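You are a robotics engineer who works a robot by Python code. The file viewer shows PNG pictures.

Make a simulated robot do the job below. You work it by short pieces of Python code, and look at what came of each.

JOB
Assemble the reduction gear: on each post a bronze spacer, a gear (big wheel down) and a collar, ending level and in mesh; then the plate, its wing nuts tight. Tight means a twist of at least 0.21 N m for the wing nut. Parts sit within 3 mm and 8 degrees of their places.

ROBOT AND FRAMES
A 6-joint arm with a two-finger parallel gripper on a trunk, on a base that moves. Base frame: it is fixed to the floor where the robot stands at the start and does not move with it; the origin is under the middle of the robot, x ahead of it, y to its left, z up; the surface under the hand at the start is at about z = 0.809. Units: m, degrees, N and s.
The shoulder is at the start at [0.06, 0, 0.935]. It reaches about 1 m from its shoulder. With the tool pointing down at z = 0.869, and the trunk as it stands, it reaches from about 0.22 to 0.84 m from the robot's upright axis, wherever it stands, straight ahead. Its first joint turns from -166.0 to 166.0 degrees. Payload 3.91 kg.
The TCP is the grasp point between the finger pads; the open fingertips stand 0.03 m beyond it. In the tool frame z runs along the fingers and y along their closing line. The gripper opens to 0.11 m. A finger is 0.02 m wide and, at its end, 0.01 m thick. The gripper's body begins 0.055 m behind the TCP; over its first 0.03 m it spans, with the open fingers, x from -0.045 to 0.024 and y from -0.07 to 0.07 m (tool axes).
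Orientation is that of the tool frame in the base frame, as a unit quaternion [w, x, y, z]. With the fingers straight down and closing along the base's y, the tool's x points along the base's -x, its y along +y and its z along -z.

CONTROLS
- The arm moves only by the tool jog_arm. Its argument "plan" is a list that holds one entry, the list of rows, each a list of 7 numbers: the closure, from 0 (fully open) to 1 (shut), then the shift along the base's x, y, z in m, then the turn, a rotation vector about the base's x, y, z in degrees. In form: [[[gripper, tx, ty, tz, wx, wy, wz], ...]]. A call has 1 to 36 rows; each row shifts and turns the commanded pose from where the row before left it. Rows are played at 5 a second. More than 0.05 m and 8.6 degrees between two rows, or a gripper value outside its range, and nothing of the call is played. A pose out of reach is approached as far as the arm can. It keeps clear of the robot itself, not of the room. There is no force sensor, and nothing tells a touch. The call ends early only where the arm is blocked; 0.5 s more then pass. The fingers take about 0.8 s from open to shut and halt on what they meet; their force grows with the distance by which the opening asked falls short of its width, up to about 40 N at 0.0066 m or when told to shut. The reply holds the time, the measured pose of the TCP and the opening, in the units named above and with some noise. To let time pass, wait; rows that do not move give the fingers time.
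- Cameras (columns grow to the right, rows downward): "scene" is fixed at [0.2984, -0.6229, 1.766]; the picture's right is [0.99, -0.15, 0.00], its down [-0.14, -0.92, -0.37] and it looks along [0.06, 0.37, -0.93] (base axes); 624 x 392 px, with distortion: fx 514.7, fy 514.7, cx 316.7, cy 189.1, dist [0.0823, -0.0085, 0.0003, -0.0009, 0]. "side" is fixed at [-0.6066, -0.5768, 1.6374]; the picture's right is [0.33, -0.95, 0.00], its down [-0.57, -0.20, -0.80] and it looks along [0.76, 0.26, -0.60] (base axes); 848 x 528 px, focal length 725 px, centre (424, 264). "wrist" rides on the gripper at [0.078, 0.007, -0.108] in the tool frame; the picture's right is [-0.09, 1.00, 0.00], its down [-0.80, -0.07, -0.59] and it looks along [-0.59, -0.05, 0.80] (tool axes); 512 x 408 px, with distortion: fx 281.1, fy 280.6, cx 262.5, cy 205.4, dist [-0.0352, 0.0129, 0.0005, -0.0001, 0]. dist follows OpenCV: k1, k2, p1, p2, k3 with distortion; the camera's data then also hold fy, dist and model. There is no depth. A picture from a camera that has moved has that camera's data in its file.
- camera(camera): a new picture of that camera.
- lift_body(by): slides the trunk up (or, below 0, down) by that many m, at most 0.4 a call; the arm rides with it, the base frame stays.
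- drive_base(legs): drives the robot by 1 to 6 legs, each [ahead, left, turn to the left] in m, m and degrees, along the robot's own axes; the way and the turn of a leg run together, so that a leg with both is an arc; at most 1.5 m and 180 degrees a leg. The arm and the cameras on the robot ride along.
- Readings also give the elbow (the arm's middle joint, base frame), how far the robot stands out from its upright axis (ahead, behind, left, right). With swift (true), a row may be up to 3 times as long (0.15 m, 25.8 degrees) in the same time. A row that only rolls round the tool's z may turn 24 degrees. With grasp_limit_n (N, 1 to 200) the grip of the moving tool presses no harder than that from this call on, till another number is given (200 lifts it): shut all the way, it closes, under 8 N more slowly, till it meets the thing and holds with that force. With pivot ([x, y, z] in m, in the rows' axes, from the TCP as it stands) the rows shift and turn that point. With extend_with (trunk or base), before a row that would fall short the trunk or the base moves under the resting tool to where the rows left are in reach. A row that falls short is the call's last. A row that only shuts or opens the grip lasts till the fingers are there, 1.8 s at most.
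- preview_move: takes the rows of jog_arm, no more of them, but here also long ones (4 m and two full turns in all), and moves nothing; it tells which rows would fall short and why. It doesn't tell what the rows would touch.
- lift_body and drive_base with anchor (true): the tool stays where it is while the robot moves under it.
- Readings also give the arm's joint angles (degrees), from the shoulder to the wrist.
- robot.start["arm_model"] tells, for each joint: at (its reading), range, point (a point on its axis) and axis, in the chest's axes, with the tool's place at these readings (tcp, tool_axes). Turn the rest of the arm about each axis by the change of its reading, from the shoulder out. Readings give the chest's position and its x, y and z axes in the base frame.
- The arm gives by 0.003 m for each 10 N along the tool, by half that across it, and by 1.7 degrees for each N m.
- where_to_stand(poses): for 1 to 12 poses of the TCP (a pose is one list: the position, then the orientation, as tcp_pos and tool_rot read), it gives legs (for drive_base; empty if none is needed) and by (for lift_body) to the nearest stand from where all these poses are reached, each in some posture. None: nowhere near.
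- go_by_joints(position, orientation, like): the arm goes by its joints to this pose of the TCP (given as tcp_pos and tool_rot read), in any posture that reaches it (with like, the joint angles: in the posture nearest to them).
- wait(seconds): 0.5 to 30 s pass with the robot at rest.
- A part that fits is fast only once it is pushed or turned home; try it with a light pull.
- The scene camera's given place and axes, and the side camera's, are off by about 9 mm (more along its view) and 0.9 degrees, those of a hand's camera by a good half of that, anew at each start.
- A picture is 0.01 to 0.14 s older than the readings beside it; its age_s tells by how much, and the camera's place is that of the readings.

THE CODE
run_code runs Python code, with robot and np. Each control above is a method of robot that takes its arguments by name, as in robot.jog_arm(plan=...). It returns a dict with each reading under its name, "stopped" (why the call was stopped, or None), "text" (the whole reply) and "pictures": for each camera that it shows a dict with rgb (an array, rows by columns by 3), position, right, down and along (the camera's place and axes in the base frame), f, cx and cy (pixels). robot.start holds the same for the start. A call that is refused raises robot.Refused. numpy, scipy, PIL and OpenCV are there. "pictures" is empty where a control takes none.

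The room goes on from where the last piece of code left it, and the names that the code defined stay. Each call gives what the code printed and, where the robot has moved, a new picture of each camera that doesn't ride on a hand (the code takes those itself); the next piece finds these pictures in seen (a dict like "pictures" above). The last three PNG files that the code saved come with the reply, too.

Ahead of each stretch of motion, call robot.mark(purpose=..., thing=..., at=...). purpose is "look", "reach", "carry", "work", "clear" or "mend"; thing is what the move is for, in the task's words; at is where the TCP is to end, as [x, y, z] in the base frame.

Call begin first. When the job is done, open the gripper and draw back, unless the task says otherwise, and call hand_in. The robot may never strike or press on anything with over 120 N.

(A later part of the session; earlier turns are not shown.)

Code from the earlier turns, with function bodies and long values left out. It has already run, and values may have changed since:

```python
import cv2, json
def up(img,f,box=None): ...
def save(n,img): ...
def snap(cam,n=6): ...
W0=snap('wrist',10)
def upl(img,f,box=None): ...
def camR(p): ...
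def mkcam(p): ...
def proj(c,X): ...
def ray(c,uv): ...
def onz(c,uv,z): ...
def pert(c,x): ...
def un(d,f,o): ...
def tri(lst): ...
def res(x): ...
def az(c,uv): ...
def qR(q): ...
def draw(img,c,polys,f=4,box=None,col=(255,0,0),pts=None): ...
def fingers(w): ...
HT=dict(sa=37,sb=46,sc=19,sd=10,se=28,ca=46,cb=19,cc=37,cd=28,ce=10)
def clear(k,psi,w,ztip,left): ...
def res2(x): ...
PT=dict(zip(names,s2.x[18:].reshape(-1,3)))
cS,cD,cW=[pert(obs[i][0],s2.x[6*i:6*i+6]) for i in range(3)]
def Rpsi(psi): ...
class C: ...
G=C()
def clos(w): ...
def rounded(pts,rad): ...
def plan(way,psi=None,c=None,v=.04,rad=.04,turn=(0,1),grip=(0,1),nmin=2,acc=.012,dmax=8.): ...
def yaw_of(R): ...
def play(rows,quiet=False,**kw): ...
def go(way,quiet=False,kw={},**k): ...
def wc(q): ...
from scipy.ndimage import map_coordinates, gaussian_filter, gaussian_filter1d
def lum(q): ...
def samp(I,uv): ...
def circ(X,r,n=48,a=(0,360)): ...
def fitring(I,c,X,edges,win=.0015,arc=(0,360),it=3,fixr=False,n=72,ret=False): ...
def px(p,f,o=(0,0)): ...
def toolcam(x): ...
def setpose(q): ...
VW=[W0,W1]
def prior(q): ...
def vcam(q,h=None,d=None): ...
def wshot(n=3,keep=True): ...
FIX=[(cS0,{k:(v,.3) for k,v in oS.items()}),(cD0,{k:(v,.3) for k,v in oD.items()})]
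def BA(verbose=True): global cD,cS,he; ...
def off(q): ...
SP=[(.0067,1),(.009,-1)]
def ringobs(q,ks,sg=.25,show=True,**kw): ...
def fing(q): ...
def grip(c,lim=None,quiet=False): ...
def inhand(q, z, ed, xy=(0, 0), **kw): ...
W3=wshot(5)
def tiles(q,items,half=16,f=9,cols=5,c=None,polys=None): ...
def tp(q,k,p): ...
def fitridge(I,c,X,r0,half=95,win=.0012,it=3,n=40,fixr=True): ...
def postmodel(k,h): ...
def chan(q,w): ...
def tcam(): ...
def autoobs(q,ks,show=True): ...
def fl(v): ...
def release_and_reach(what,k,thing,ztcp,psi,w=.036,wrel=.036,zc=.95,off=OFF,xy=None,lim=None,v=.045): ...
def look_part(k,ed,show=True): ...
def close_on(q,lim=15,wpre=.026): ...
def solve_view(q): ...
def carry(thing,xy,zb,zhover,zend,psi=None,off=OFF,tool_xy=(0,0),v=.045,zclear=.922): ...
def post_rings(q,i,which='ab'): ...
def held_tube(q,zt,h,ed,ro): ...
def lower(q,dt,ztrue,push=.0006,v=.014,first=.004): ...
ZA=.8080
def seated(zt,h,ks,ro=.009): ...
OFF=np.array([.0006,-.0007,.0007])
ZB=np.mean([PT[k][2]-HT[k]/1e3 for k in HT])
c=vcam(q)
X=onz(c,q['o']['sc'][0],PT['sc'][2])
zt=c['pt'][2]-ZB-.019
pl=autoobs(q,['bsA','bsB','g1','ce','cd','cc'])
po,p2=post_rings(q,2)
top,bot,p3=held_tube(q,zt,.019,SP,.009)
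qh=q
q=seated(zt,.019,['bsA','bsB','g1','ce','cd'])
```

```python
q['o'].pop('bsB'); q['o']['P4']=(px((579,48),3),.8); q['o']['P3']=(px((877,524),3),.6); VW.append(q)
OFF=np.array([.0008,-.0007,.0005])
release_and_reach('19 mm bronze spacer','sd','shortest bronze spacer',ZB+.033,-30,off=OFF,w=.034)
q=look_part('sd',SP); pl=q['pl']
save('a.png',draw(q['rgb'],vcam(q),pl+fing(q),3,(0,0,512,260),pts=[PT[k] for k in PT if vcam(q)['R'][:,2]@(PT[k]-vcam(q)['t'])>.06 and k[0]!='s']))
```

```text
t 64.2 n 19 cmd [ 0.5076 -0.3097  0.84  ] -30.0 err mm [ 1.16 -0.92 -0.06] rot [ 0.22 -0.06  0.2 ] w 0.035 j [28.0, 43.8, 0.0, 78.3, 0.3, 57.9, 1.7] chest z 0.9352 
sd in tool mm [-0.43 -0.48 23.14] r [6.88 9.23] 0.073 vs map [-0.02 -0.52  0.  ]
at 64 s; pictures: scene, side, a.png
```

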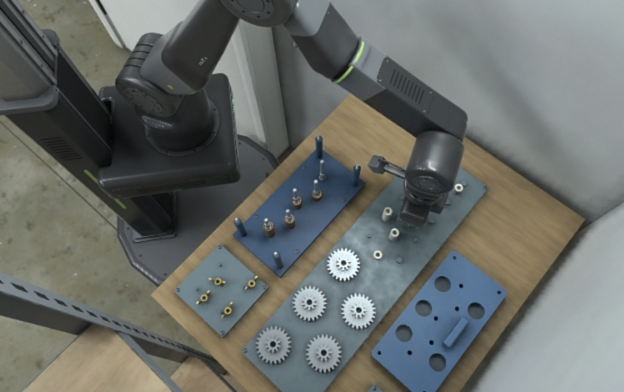

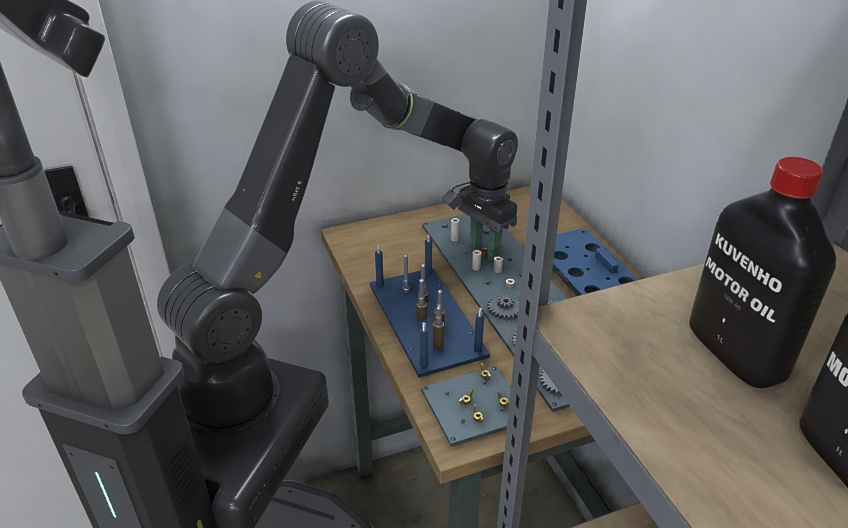

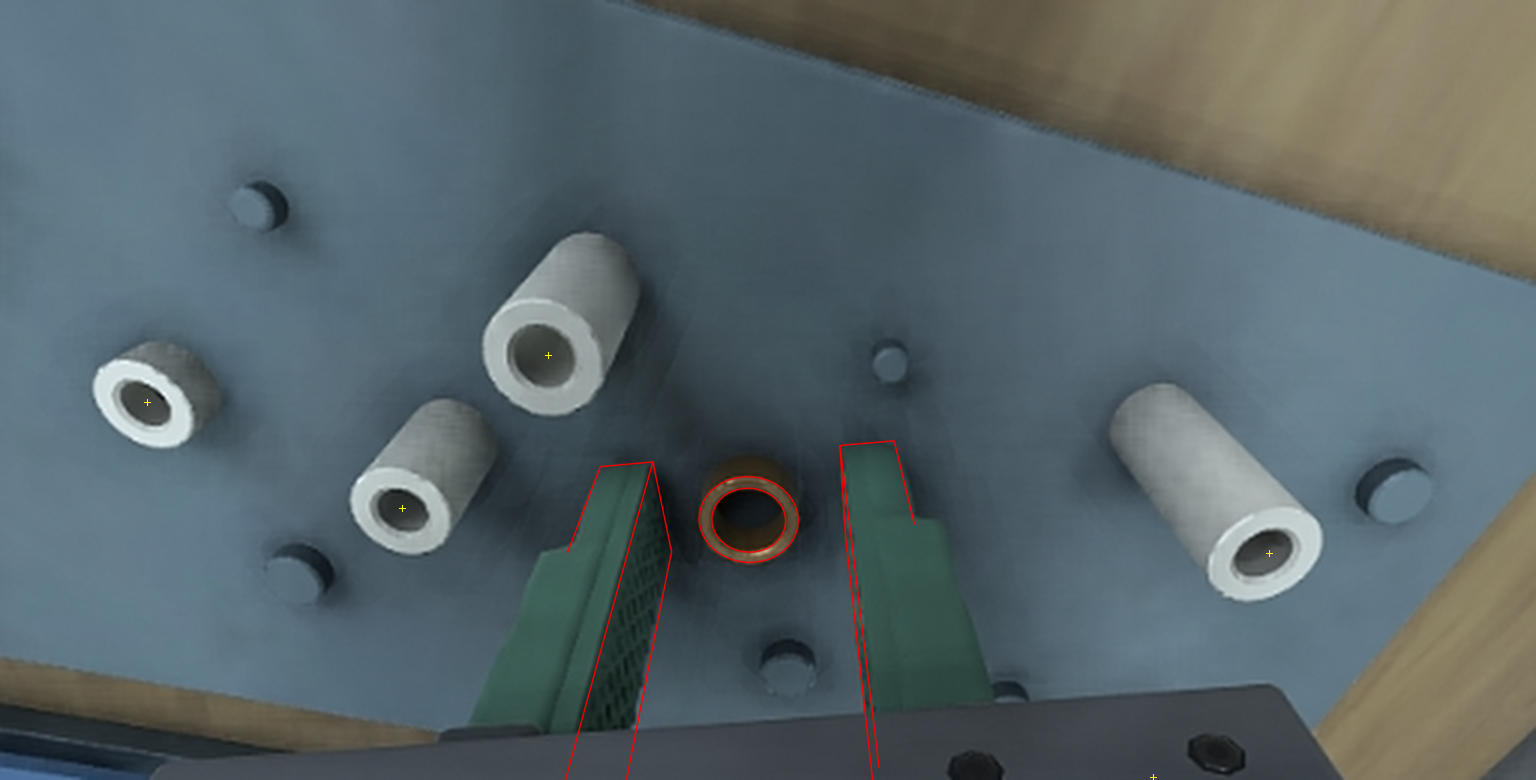

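```python
ringobs(q,['cc','cd','ce','ca'],win=.002)
BA()
ZB=np.mean([PT[k][2]-HT[k]/1e3 for k in HT]); print(ZB,PT['A'],PT['P1'],PT['bsC'])
c=vcam(q); X=onz(c,q['o']['sd'][0],PT['sd'][2]); q['t']=c['Rt'].T@(X-c['pt']); print(q['t']); zt=c['pt'][2]-ZB-.010
close_on(q); assert .014<G.last['width']<.02
carry('shortest bronze spacer to its post',PT['P1'][:2],zt+.010,.899,ZB+.010+zt,psi=-50,off=OFF,tool_xy=(-.0005,0),zclear=.925)
q=wshot(4); pl=autoobs(q,['bsA','bsD','bsC','g1','cc']); solve_view(q)
po,p2=post_rings(q,1); top,bot,p3=held_tube(q,zt,.010,SP,.009)
save('a.png',draw(q['rgb'],vcam(q),pl+p2+p3,3,(0,0,512,260),pts=[PT[k] for k in ['A','B','P2','P3','P4','P5','D']]))
save('b.png',draw(q['rgb'],vcam(q),p2+p3,8,(190,60,320,210),pts=[PT[k] for k in ['P3','P4']]))
```

```text
cc [4.38 7.89] 0.13 [-0.29 -0.77  0.  ]
cd [4.03 7.95] 0.128 [ 0.21 -0.46  0.  ]
ce [4.04 7.93] 0.098 [-0.03 -0.68  0.  ]
ca [4.   7.93] 0.098 [-0.38 -0.66  0.  ]
cost 57.0 he [ 0.0066  0.0018 -0.0054 -0.0083 -0.0007  0.0091] sd [0.0003 0.0003 0.0006 0.0015 0.0015 0.0013] cam [ 0.0788  0.0138 -0.1134] fp [0.0095 0.0007]
 view rms 0.10 max 0.32 true-cmd [ 0.56 -0.89  0.55] -tcp [0.44 0.41 0.31] -cam [ 0.29  0.24 -1.5 ] rot-cmd [ 0.19  0.07 -0.08]
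 view rms 0.38 max 0.72 true-cmd [ 0.77 -0.9   1.23] -tcp [ 0.4   0.78 -0.11] -cam [-0.26  0.43 -0.12] rot-cmd [ 0.03 -0.08 -0.14]
 view rms 0.12 max 0.19 true-cmd [ 1.22 -0.62  0.74] -tcp [1.07 0.77 0.46] -cam [-0.86 -0.5   0.08] rot-cmd [ 0.14  0.03 -0.13]
 view rms 0.12 max 0.28 true-cmd [ 0.27 -0.26  0.58] -tcp [0.76 1.15 0.43] -cam [ 0.03 -0.21 -0.24] rot-cmd [ 0.05 -0.08  0.18]
 view rms 0.23 max 0.45 true-cmd [ 1.33 -0.29  0.33] -tcp [-0.    0.72 -0.82] -cam [ 0.38  0.03 -0.61] rot-cmd [ 0.28  0.09 -0.05]
 view rms 0.12 max 0.23 true-cmd [ 0.64 -0.21  0.5 ] -tcp [-0.51  0.71  0.56] -cam [-0.03  0.88 -1.  ] rot-cmd [ 0.19 -0.07 -0.02]
0.807542947991821 [ 0.35   -0.1544  0.8971] [ 0.3492 -0.2066  0.89  ] [ 0.2785 -0.3497  0.8089]
[-0.0004 -0.0005  0.023 ]
t 66.3 n 1 cmd [ 0.5076 -0.3097  0.84  ] -30.0 err mm [-0.04 -1.52  1.24] rot [0.17 0.19 0.2 ] w 0.0176 j [27.9, 43.9, 0.0, 78.1, 0.1, 58.2, 1.9] chest z 0.9352 
t 69.7 n 11 cmd [ 0.3481 -0.2055  0.9314] -50.0 err mm [ 0.88 -2.69  0.99] rot [ 0.1  -0.05  0.2 ] w 0.0176 j [25.0, 15.1, 0.0, 105.4, -0.1, 59.5, 24.9] chest z 0.9355 
bsA [4.05] 0.089 [-0.59 -0.75  0.  ]
bsD [4.28] 0.057 [-0.85 -0.69  0.  ]
bsC [4.51] 0.06 [-1.05 -0.31  0.  ]
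view rms 0.15 true-cmd [ 1.11 -0.4   0.81] -tcp [ 0.22  2.29 -0.18] rot [ 0.04 -0.03  0.2 ]
 post 1 a [ 0.3493 -0.2065  0.8169] rms 0.08 ok 1.00 vs map [0.04 0.06] tool [ -0.54  -0.46 115.28]
 post 1 b [ 0.3496 -0.2069  0.8346] rms 0.04 ok 1.00 vs map [ 0.39 -0.29] tool [-1.03 -0.41 97.58]
 held top [ 0.59 -0.3  22.91] [7.64 8.49] bottom [-0.29 -0.12 32.41] 0.03
at 70 s; pictures: scene, side, a.png, b.png
```

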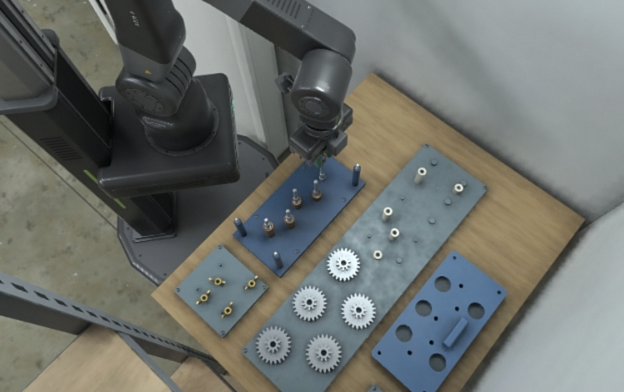

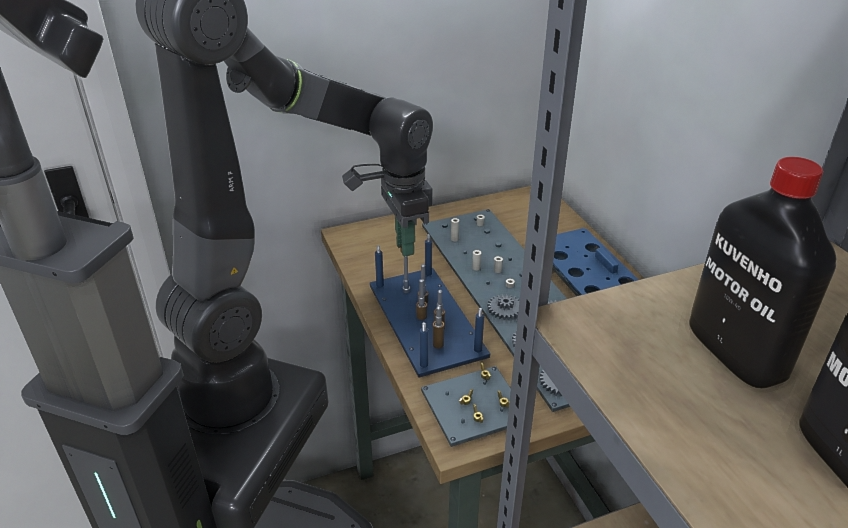

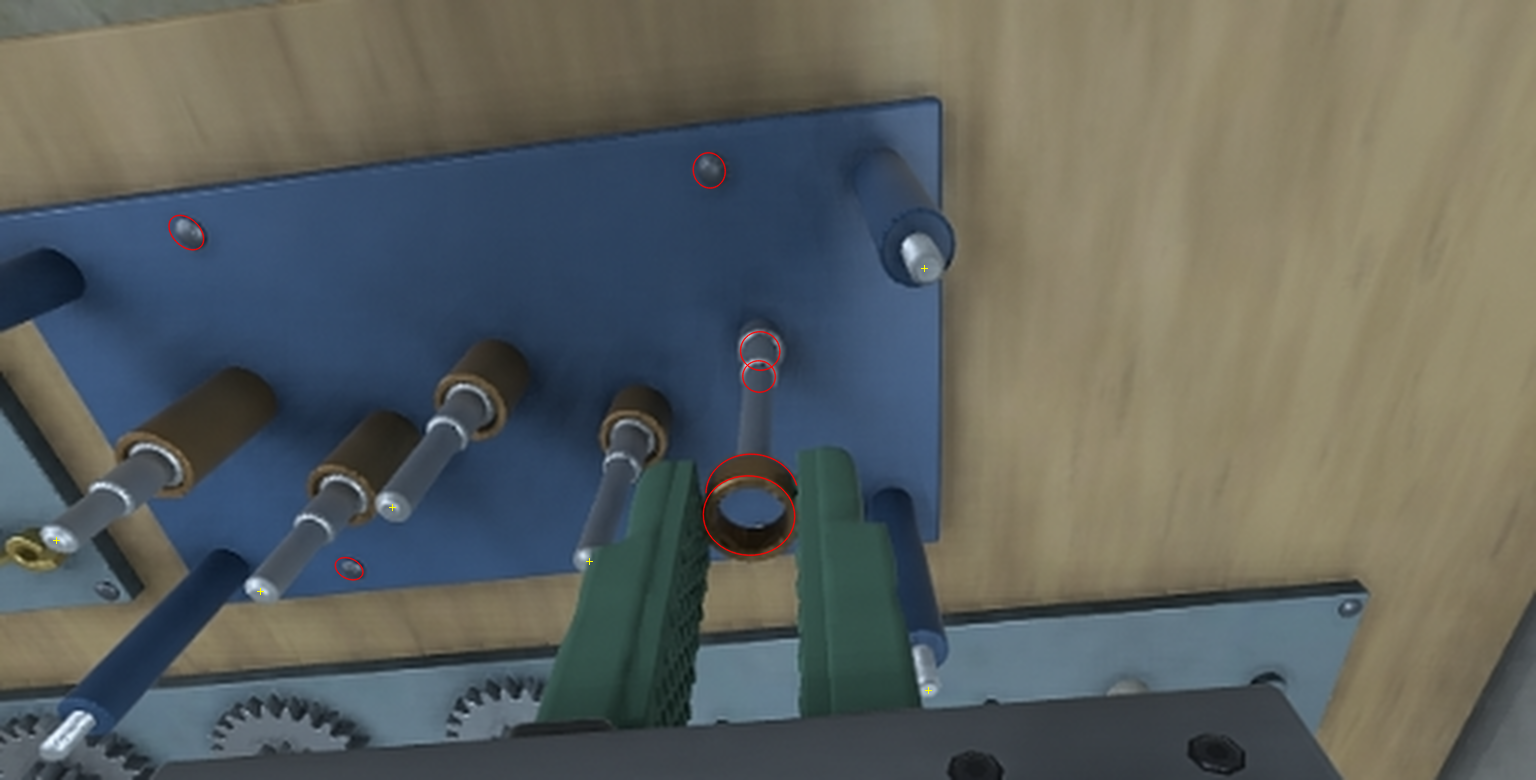

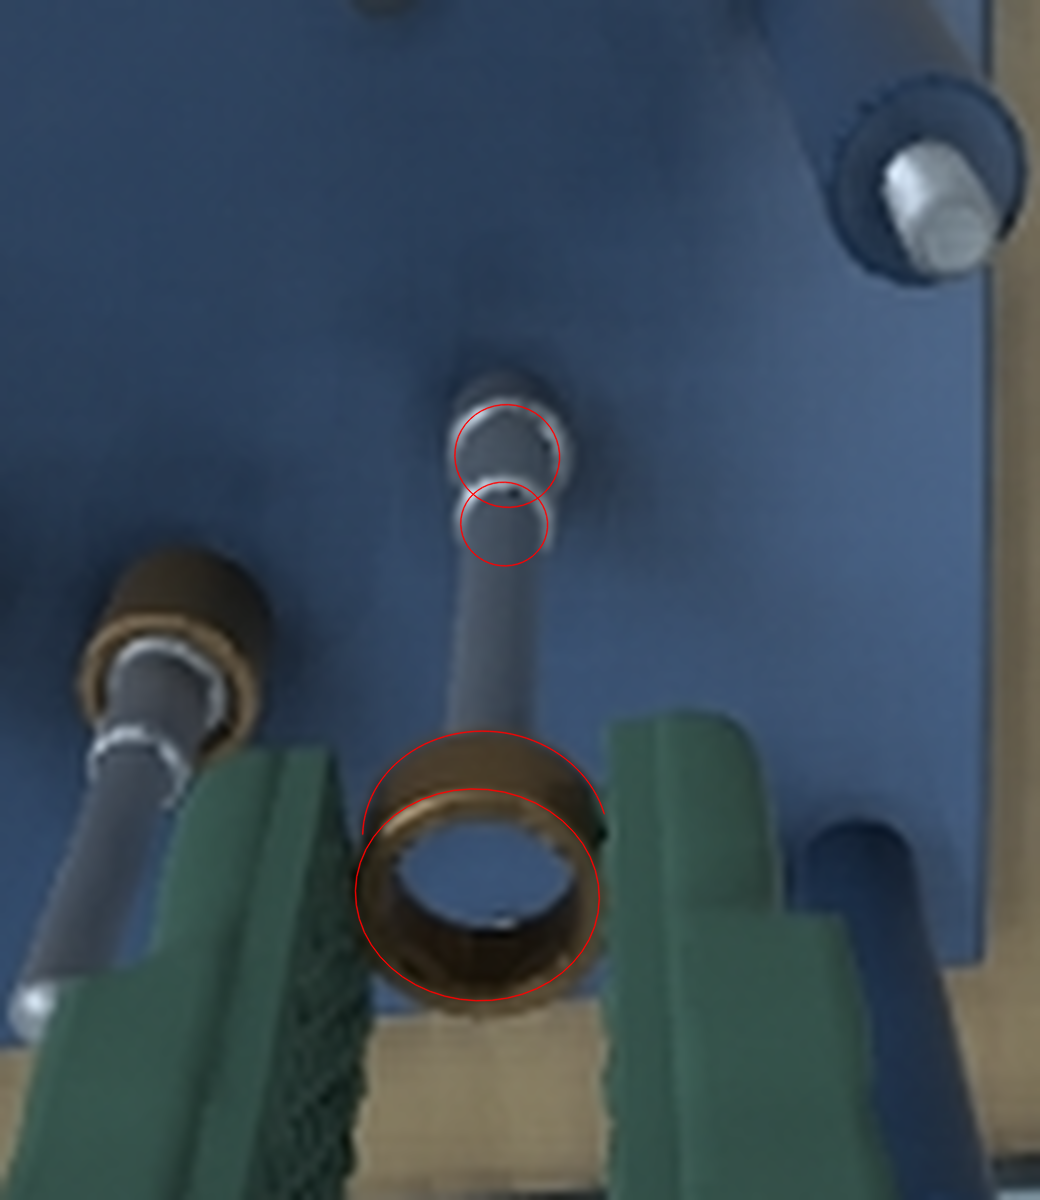

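```python
qh=q; W7=q
lower(qh,np.mean(po,0)-bot,ZA+.010+zt,push=.0002)
q=seated(zt,.010,['bsA','bsD','bsC'])
save('b.png',tiles(W7,['A','B','C','P2','P3','P4','P5','ts1','ns2','n2'],half=12,f=12,cols=5))
```

```text
t 72.3 n 10 cmd [ 0.3482 -0.2061  0.8399] -50.0 err mm [ 1.31 -2.02 -0.21] rot [0.05 0.1  0.31] w 0.0175 j [25.0, 25.6, 0.0, 111.5, -0.2, 43.0, 25.0] chest z 0.9355 
bottom in hand [-0.26 -0.16 32.41]
view rms 0.02 true-cmd [ 1.23 -0.82  0.2 ] -tcp [-0.08  1.2   0.41] rot [-0.01  0.04  0.09]
bottom above base mm -0.8
at 72 s; pictures: scene, side, a.png, b.png
```

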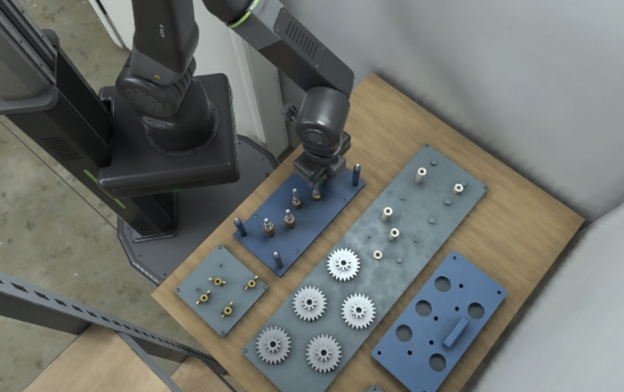

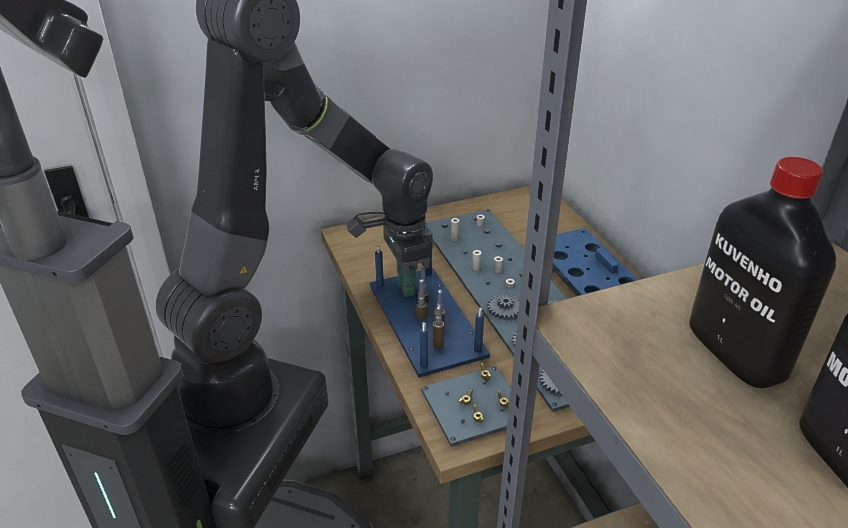

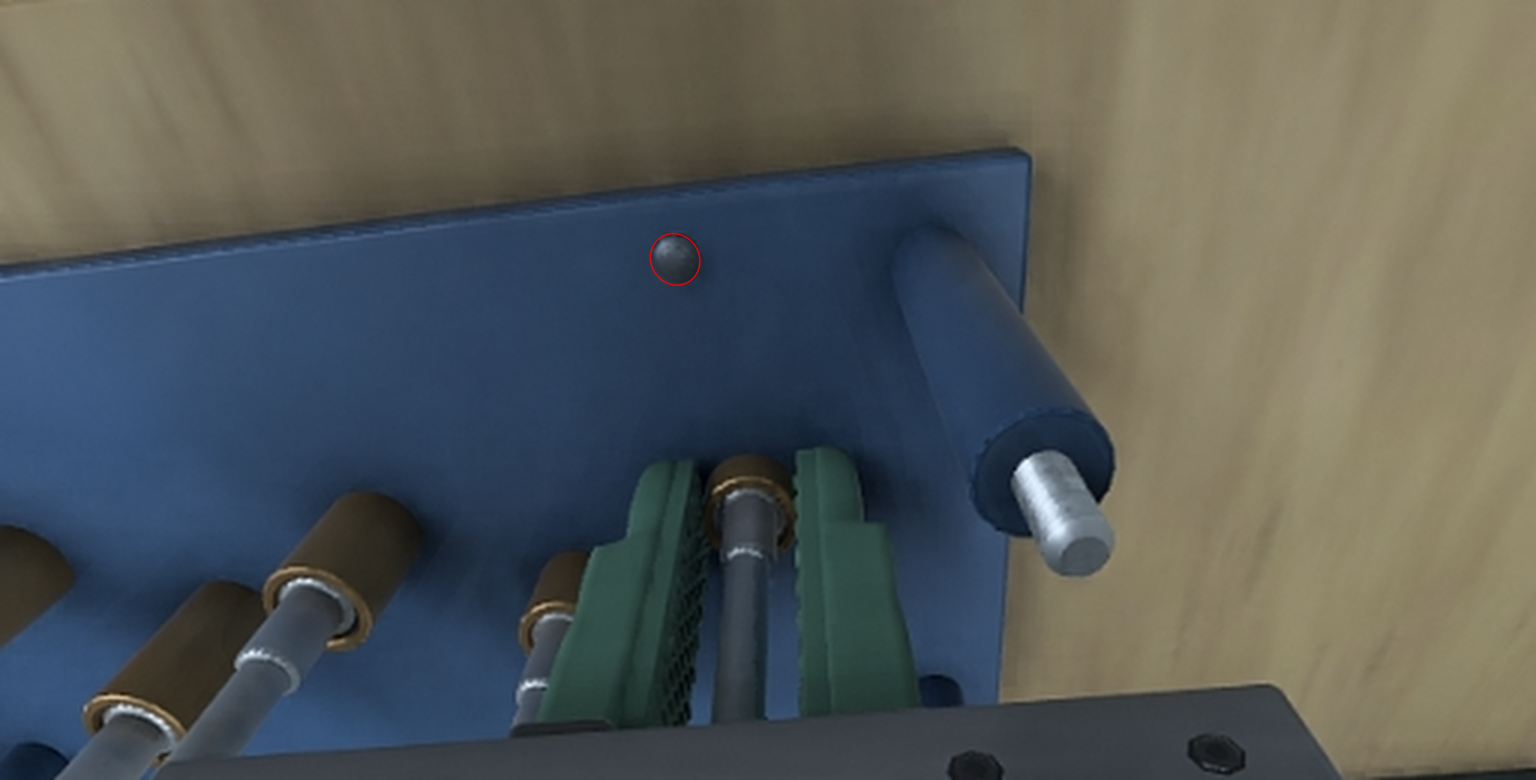

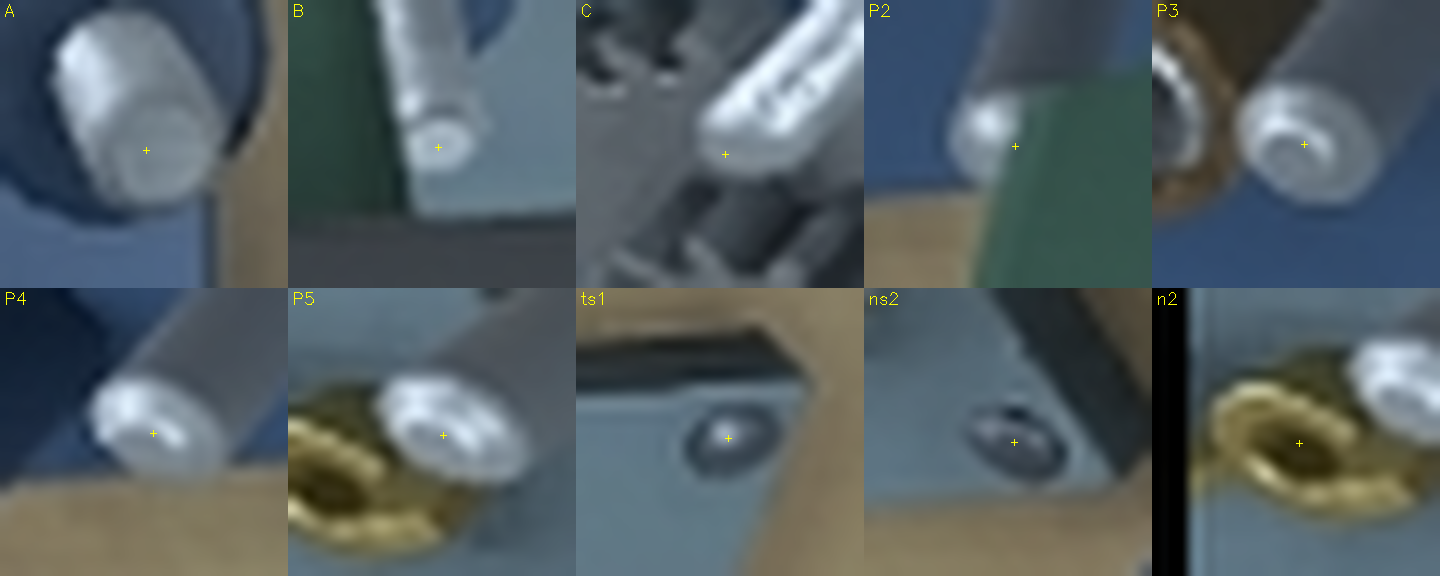

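```python
for k,p,sg in [('A',(156,155),.4),('B',(440,143),.4),('P3',(1291,154),.5),('P4',(140,442),.5),('P5',(434,440),.6),('ts1',(732,440),.4),('ns2',(1018,445),.4)]: W7['o'][k]=(tp(W7,k,p),sg)
q['o']['A']=(px((1085,556),3),.5); VW.append(q); W8=q
BA()
for k in ['P1','P2','P3','P4','P5','A','B','C','D','g1','bsA']: print(k,PT[k])
print([round(np.linalg.norm(PT['P%d'%i]-PT['P%d'%(i+1)])*1e3,2) for i in range(1,5)])
def rect(img,c,X,half=.04,res=.0002,order=3):
    n=int(round(2*half/res)); g=(np.arange(n)-(n-1)/2)*res; xx,yy=np.meshgrid(g,-g)
    P=np.stack([X[0]+xx,X[1]+yy,np.full_like(xx,X[2])],-1); uv=proj(c,P).astype(np.float32)
    return cv2.remap(img,uv[...,0],uv[...,1],cv2.INTER_CUBIC)
S1=snap('scene',8)
rowsim=[np.hstack([rect(S1['rgb'],cS,PT['g%d'%i]-[0,0,.009],res=.00027) for i in range(1,6)]),np.hstack([rect(W0['rgb'],vcam(W0),PT['g%d'%i]-[0,0,.009],res=.00027) for i in range(1,6)])]
save('a.png',np.vstack(rowsim))
VW_by=lambda z:[v for v in VW if 'g1' in v['o']]
v=[v for v in VW if 'g1' in v['o']]
save('b.png',np.vstack([np.hstack([rect(x['rgb'],vcam(x),PT['g1']-[0,0,dz],res=.00016) for dz in (0,.009,.018)]) for x in v[-3:-1]]))
```

```text
cost 61.1 he [ 0.0066  0.0017 -0.0057 -0.0089 -0.0007  0.0089] sd [0.0002 0.0003 0.0005 0.0014 0.0013 0.0012] cam [ 0.079   0.0138 -0.1136] fp [0.0095 0.0008]
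 view rms 0.12 max 0.19 true-cmd [ 1.13 -0.53  0.76] -tcp [0.98 0.87 0.49] -cam [-0.96 -0.4   0.11] rot-cmd [ 0.14  0.04 -0.14]
 view rms 0.14 max 0.41 true-cmd [ 0.1  -0.38  0.52] -tcp [0.59 1.03 0.37] -cam [-0.14 -0.33 -0.3 ] rot-cmd [ 0.07 -0.11  0.21]
 view rms 0.19 max 0.37 true-cmd [ 1.24 -0.43  0.45] -tcp [-0.09  0.58 -0.7 ] -cam [ 0.29 -0.11 -0.49] rot-cmd [ 0.28  0.09 -0.08]
 view rms 0.12 max 0.22 true-cmd [ 0.63 -0.39  0.51] -tcp [-0.53  0.53  0.57] -cam [-0.05  0.69 -0.99] rot-cmd [ 0.19 -0.07 -0.02]
 view rms 0.15 max 0.36 true-cmd [ 1.   -0.61  0.46] -tcp [ 0.12  2.08 -0.53] -cam [ 0.32  0.1  -0.94] rot-cmd [ 0.   -0.01  0.19]
 view rms 0.07 max 0.12 true-cmd [ 1.14 -1.06  0.75] -tcp [-0.16  0.96  0.96] -cam [-1.13  0.35 -0.31] rot-cmd [0.02 0.07 0.07]
P1 [ 0.3489 -0.2068  0.8907]
P2 [ 0.3313 -0.2449  0.8907]
P3 [ 0.2904 -0.2565  0.8908]
P4 [ 0.2729 -0.295   0.8907]
P5 [ 0.2322 -0.3064  0.8908]
A [ 0.3501 -0.1543  0.8972]
B [ 0.4127 -0.227   0.8972]
C [ 0.2424 -0.3724  0.8973]
D [ 0.1803 -0.2995  0.8972]
g1 [ 0.3617 -0.3889  0.8261]
bsA [ 0.3146 -0.177   0.8092]
[np.float64(41.98), np.float64(42.46), np.float64(42.3), np.float64(42.26)]
at 72 s; pictures: a.png, b.png
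```

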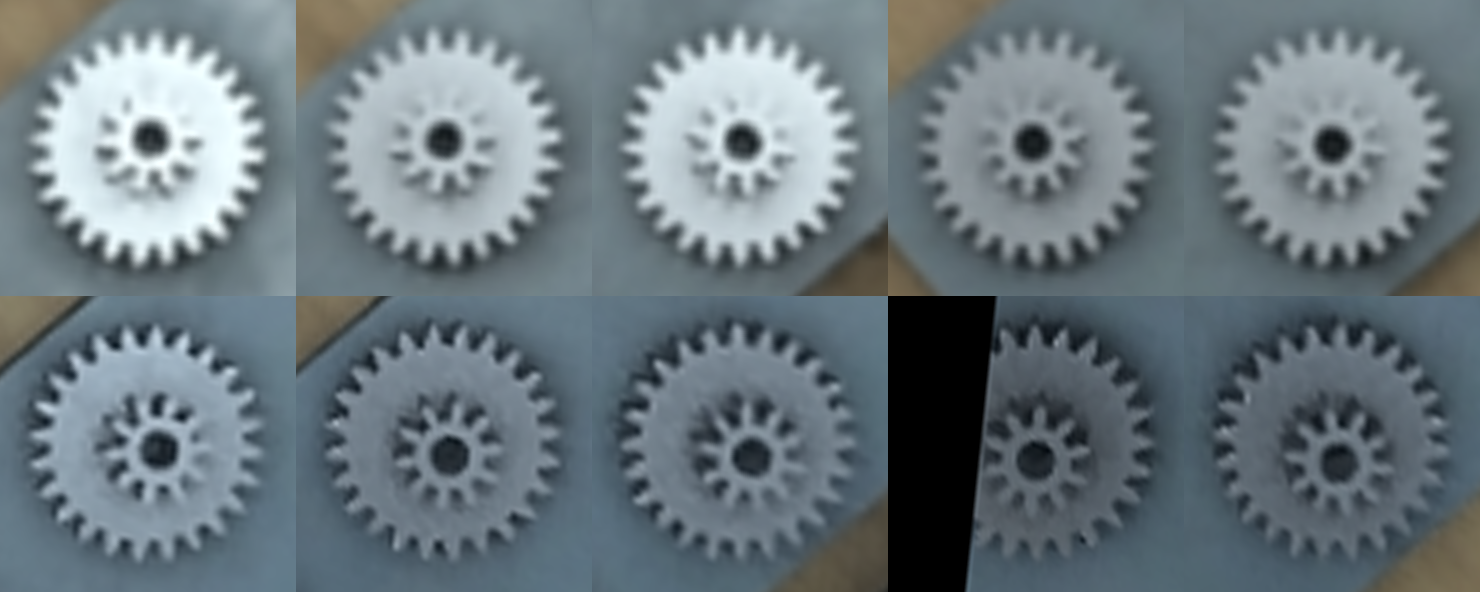

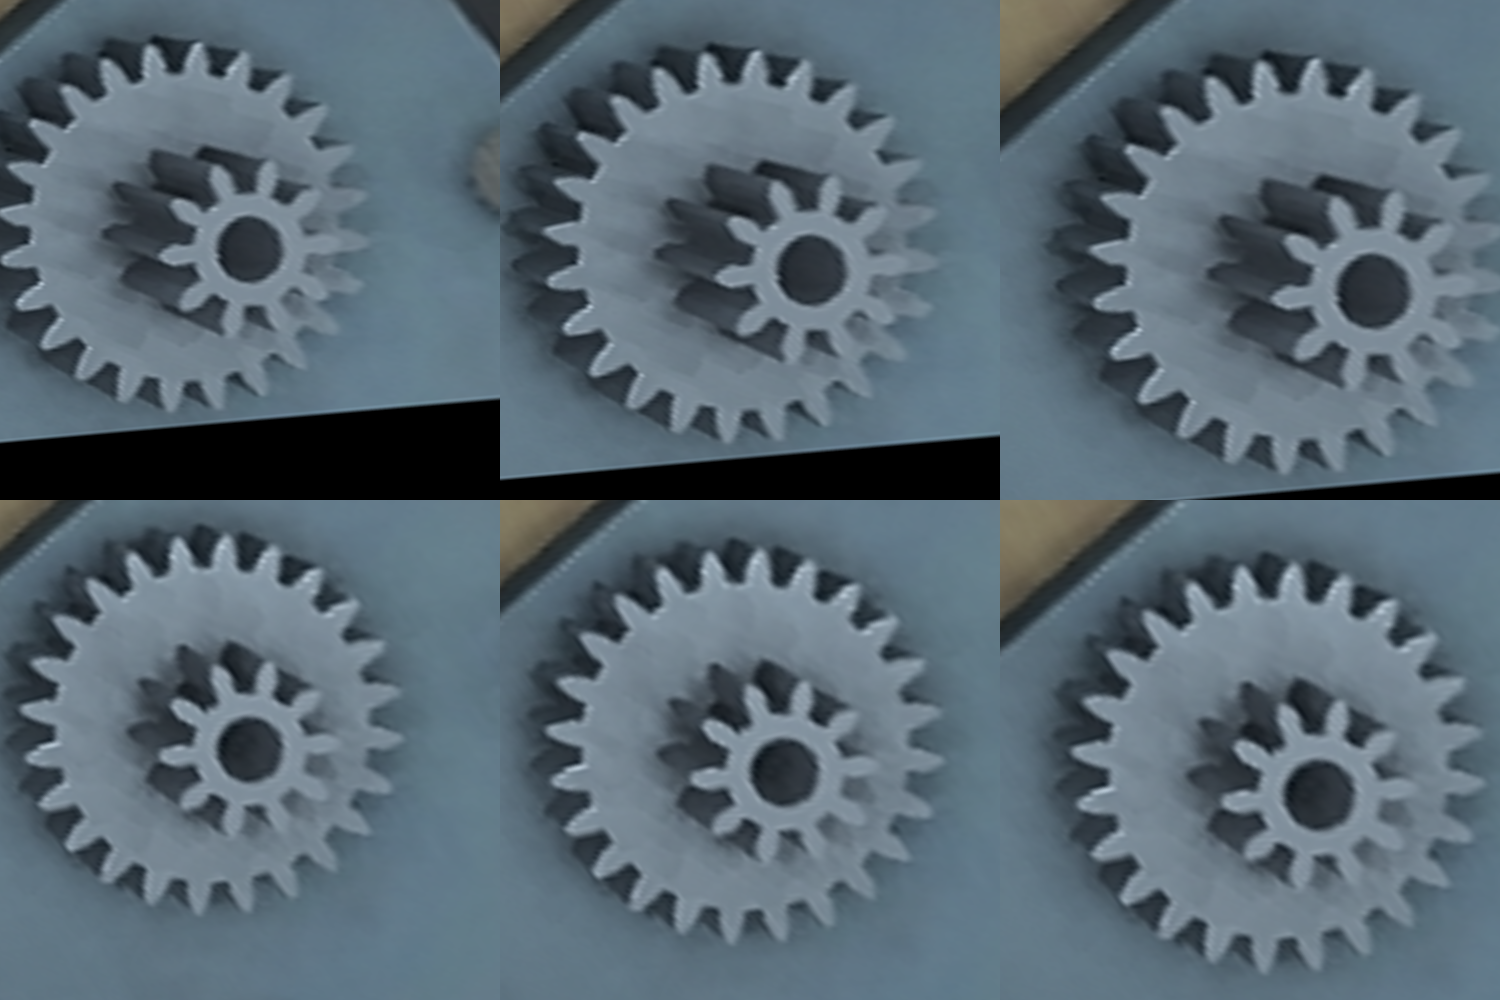

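```python
def outline(N,prof,m=3):
    # prof: list of (r, half thickness); returns points and outward normals for flanks and root
    P=[];Nn=[]
    r=np.array([p[0] for p in prof]); h=np.array([p[1] for p in prof])
    rr=np.linspace(r[0]+.0004,r[-1]-.0003,7); hh=np.interp(rr,r,h); sl=np.gradient(hh,rr)
    base=[]
    for s_ in (-1,1):
        for a,b,d in zip(rr,hh,sl):
            n=np.array([-d,s_]); base.append(([np.sqrt(a*a-b*b),s_*b],n/np.linalg.norm(n)))
    base.append(([r[-1],0],np.array([1.,0])))
    for da in (-.12,0,.12):
        a=np.pi/N*(1+da*2); base.append(([r[0]*np.cos(a),r[0]*np.sin(a)],np.array([np.cos(a),np.sin(a)])))
    for k in range(N):
        a=2*np.pi*k/N; R=np.array([[np.cos(a),-np.sin(a)],[np.sin(a),np.cos(a)]])
        for p,n in base: P.append(R@p); Nn.append(R@n)
    return np.array(P),np.array(Nn)
def rot2(a): a=np.radians(a); return np.array([[np.cos(a),-np.sin(a)],[np.sin(a),np.cos(a)]])
from scipy.optimize import minimize
def gscore(I,c,X,ph,ol,d=.0003,mask=None):
    P,Nn=ol; R=rot2(ph); P=P@R.T; Nn=Nn@R.T
    if mask is not None: m=mask(P); P=P[m]; Nn=Nn[m]
    z=np.full((len(P),1),X[2]); a=proj(c,np.c_[X[:2]+P-Nn*d,z]); b=proj(c,np.c_[X[:2]+P+Nn*d,z])
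    f=lambda u:map_coordinates(I,[u[:,1],u[:,0]],order=1,mode='nearest')
    g=(f(a)-f(b)); ok=(a[:,1]>0)&(a[:,0]>0)&(a[:,0]<I.shape[1]-1)&(a[:,1]<I.shape[0]-1)
    return (np.tanh(g/25)*ok).mean()
x=v[-2]; c=vcam(x); I=x['I']
th=np.linspace(0,360,1440,endpoint=False); rr=np.arange(.006,.036,.0001)
def polar(I,c,X): 
    P=np.stack([X[0]+rr[:,None]*np.cos(np.radians(th)),X[1]+rr[:,None]*np.sin(np.radians(th)),np.full((len(rr),len(th)),X[2])],-1); return samp(I,proj(c,P))
pw=polar(I,c,PT['g1']-[0,0,.011]); pp=polar(I,c,PT['g1'])
F=np.abs(np.fft.rfft(pw[(rr>.028)&(rr<.031)].mean(0))); print(np.argsort(-F[8:40])[:3]+8)
save('a.png',np.clip(np.vstack([pw[::-1],pp[::-1]])*1.4,0,255).astype(np.uint8))
def wprof(p): return [(p[0],p[2]),((p[0]+p[1])/2,p[3]),(p[1],p[4])]
for x in v[-4:]:
    c=vcam(x); I=x['I']; out=[]
    for N,p0,dz in [(25,[27,32.4,1.9,1.4,.4],11),(10,[9,14.4,1.3,1.5,.5],0)]:
        ol=outline(N,wprof(np.array(p0)/1e3)); phs=np.arange(0,360/N,.5); sc_=[gscore(I,c,PT['g1']-[0,0,dz/1e3],a,ol) for a in phs]; a0=phs[np.argmax(sc_)]
        f=lambda y:-gscore(I,c,PT['g1']-[0,0,y[0]/1e3],y[1],outline(N,wprof(y[2:]/1e3)))
        s_=minimize(f,np.r_[dz,a0,p0],method='Powell',options=dict(xtol=1e-2,ftol=1e-4),bounds=[(a-b,a+b) for a,b in zip(np.r_[dz,a0,p0],[2,3,1,1,.7,.7,.35])]); print(N,np.round(s_.x,2),round(-s_.fun,3))
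```

```text
[24 23 22]
25 [12.9   9.4  27.97 31.94  2.15  1.85  0.75] 0.396
10 [ 0.06  4.54  9.12 14.11  1.41  1.6   0.84] 0.783
25 [12.    9.27 27.45 31.67  2.44  1.93  0.75] 0.323
10 [ 0.06  4.57  9.09 14.38  1.27  1.7   0.85] 0.802
25 [12.98  8.63 27.99 31.98  2.42  1.84  0.74] 0.396
10 [ 0.1   4.69  9.14 14.02  1.34  1.69  0.85] 0.827
25 [12.61  8.21 27.76 32.82  2.18  1.73  0.73] 0.288
10 [ 0.06  4.26  9.08 14.24  1.31  1.7   0.85] 0.861
at 72 s; pictures: a.png
```

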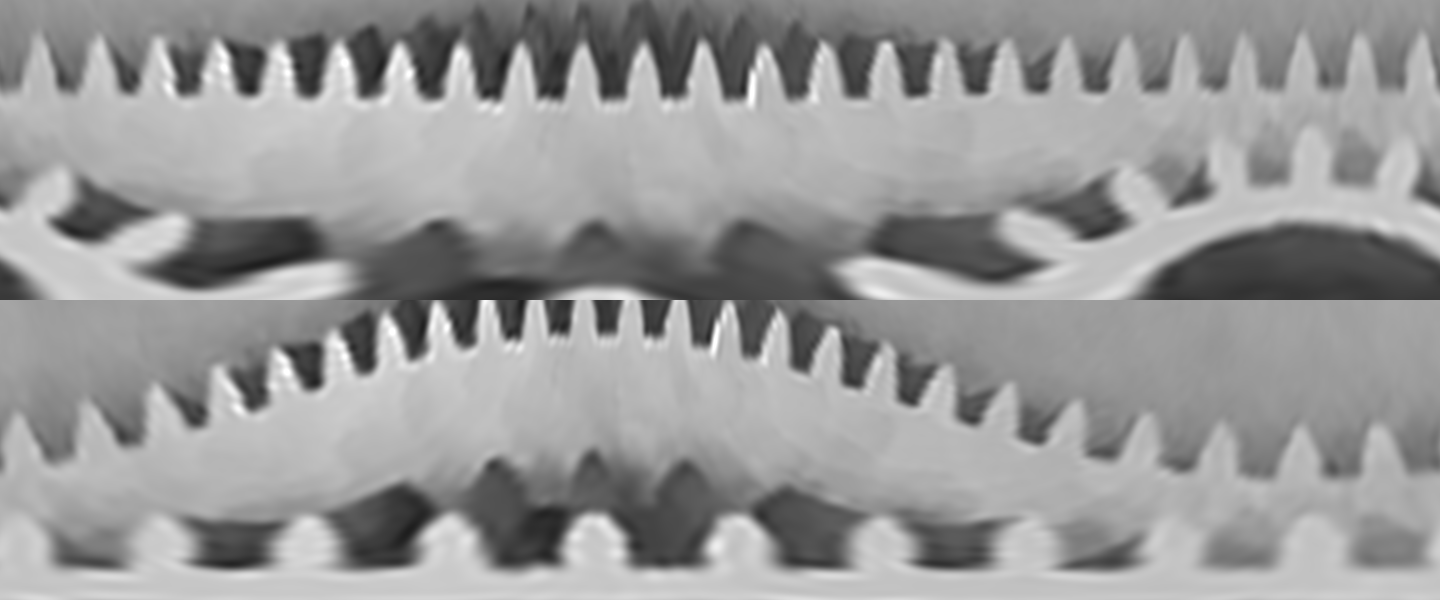

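```python
for x in v[-4:]:
    c=vcam(x); I=x['I']
    N,p0,dz=24,[26.7,32.2,2.1,1.5,.4],12
    ol=outline(N,wprof(np.array(p0)/1e3)); phs=np.arange(0,360/N,.5); sc_=[gscore(I,c,PT['g1']-[0,0,dz/1e3],a,ol) for a in phs]; a0=phs[np.argmax(sc_)]
    f=lambda y:-gscore(I,c,PT['g1']-[0,0,y[0]/1e3],y[1],outline(N,wprof(y[2:]/1e3)))
    s_=minimize(f,np.r_[dz,a0,p0],method='Powell',options=dict(xtol=1e-2,ftol=1e-4),bounds=[(a-b,a+b) for a,b in zip(np.r_[dz,a0,p0],[2,3,1,1,.7,.7,.35])]); print(N,np.round(s_.x,2),round(-s_.fun,3))
OW=outline(24,[(.0266,.0021),(.0294,.0016),(.032,.0005)]); OP=outline(10,[(.0091,.00133),(.0118,.0017),(.0143,.0008)])
def gphase(I,c,X,ol,N,mask=None,free=False,d=.0003):
    phs=np.arange(0,360/N,.25); sc_=[gscore(I,c,X,a,ol,d,mask) for a in phs]; a0=phs[np.argmax(sc_)]
    if not free: return a0,max(sc_)
    f=lambda y:-gscore(I,c,X+np.r_[y[:2]/1e3,0],y[2],ol,d,mask)
    s_=minimize(f,[0,0,a0],method='Nelder-Mead',options=dict(xatol=.01,fatol=1e-4,initial_simplex=np.array([[0,0,a0],[.4,0,a0],[0,.4,a0],[0,0,a0+1]])))
    return s_.x[2]%(360/N),-s_.fun,X+np.r_[s_.x[:2]/1e3,0]
S1['I']=lum(S1)
for i in range(1,6):
    k='g%d'%i; print(k,PT[k])
    for nm,I,c in [('scene',S1['I'],cS),('w0',W0['I'],vcam(W0)),('w3',W3['I'],vcam(W3))]:
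        if nm=='w3' and i>3: continue
        print('   ',nm,'pinion %.1f %.2f'%gphase(I,c,PT[k],OP,10,d=.0006),'wheel %.1f %.2f'%gphase(I,c,PT[k]-[0,0,.012],OW,24,d=.0006))
```

```text
24 [10.29 10.48 26.45 31.43  2.16  1.77  0.75] 0.834
24 [10.28 10.47 26.45 31.48  2.19  1.73  0.74] 0.799
24 [10.29 10.51 26.4  31.54  2.08  1.75  0.75] 0.848
24 [10.31 10.47 26.37 31.59  2.2   1.72  0.74] 0.678
g1 [ 0.3617 -0.3889  0.8261]
    scene pinion 4.5 0.46 wheel 10.5 0.85
    w0 pinion 4.0 0.79 wheel 10.5 0.78
    w3 pinion 4.2 0.87 wheel 10.5 0.57
g2 [ 0.2888 -0.4512  0.8261]
    scene pinion 8.2 0.45 wheel 5.2 0.79
    w0 pinion 8.2 0.81 wheel 5.5 0.74
    w3 pinion 9.0 0.92 wheel 5.5 0.64
g3 [ 0.3746 -0.4777  0.8261]
    scene pinion 24.8 0.47 wheel 0.0 0.85
    w0 pinion 24.0 0.71 wheel 0.8 0.58
    w3 pinion 24.5 0.86 wheel 14.5 0.35
g4 [ 0.2159 -0.5133  0.8261]
    scene pinion 12.8 0.50 wheel 0.5 0.70
    w0 pinion 12.5 0.72 wheel 14.5 0.40
g5 [ 0.3016 -0.5399  0.8261]
    scene pinion 29.0 0.50 wheel 10.2 0.78
    w0 pinion 28.5 0.74 wheel 10.5 0.44
at 72 s; pictures: none, as the robot has not moved
```

```python
PH={'g1':4.3,'g2':8.5,'g3':24.4,'g4':12.6,'g5':28.5}; DW=.0103
OW=outline(24,[(.0264,.00217),(.029,.00175),(.0316,.0007)])
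ZG=PT['g1'][2]; ZB=ZG-.018; print(ZG)
OFF=np.array([.0008,-.0007,.0006])
release_and_reach('shortest bronze spacer','g1','first gear',ZG+.022,4.3,off=OFF,w=.046,wrel=.027)
q=look_part('g1',[(.0052,1)]); pl=q['pl']
def gpoly(X,ph,ol,N):
    P=ol[0]; n=len(P)//N; idx=list(range(7))+[14]+list(range(13,6,-1))+[15,16,17]
    Q=np.vstack([P[k*n:(k+1)*n][idx] for k in range(N)]); Q=np.vstack([Q,Q[:1]])@rot2(ph).T
    return np.c_[Q+X[:2],np.full(len(Q),X[2])]
c=vcam(q); a,s_,X=gphase(q['I'],c,onz(c,q['o']['g1'][0],ZG),OP,10,free=True); print('pinion',a,s_,X)
b,s_,X2=gphase(q['I'],c,X-[0,0,DW],OW,24,free=True); print('wheel',b,s_,X2)
save('a.png',draw(q['rgb'],c,pl+fing(q)+[gpoly(X,a,OP,10),gpoly(X2,b,OW,24)],3,(0,0,512,260),pts=[PT[k] for k in PT if vcam(q)['R'][:,2]@(PT[k]-vcam(q)['t'])>.06 and k[0]!='s']))
```

```text
0.8261027828755657
t 77.1 n 16 cmd [ 0.3609 -0.3882  0.8475] 4.3 err mm [ 0.76 -2.4  -0.1 ] rot [0.22 0.24 0.17] w 0.0461 j [44.5, 37.9, 0.0, 88.1, -0.2, 54.2, -49.0] chest z 0.9345 
g1 in tool mm [-0.29 -0.67 21.51] r [5.27] 0.047 vs map [-0.12 -0.91  0.  ]
pinion 4.452196884745227 0.7724966720359715 [ 0.3615 -0.3898  0.8261]
wheel 10.295020264157962 0.5008046427279241 [ 0.3615 -0.3898  0.8158]
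at 77 s; pictures: scene, side, a.png
```

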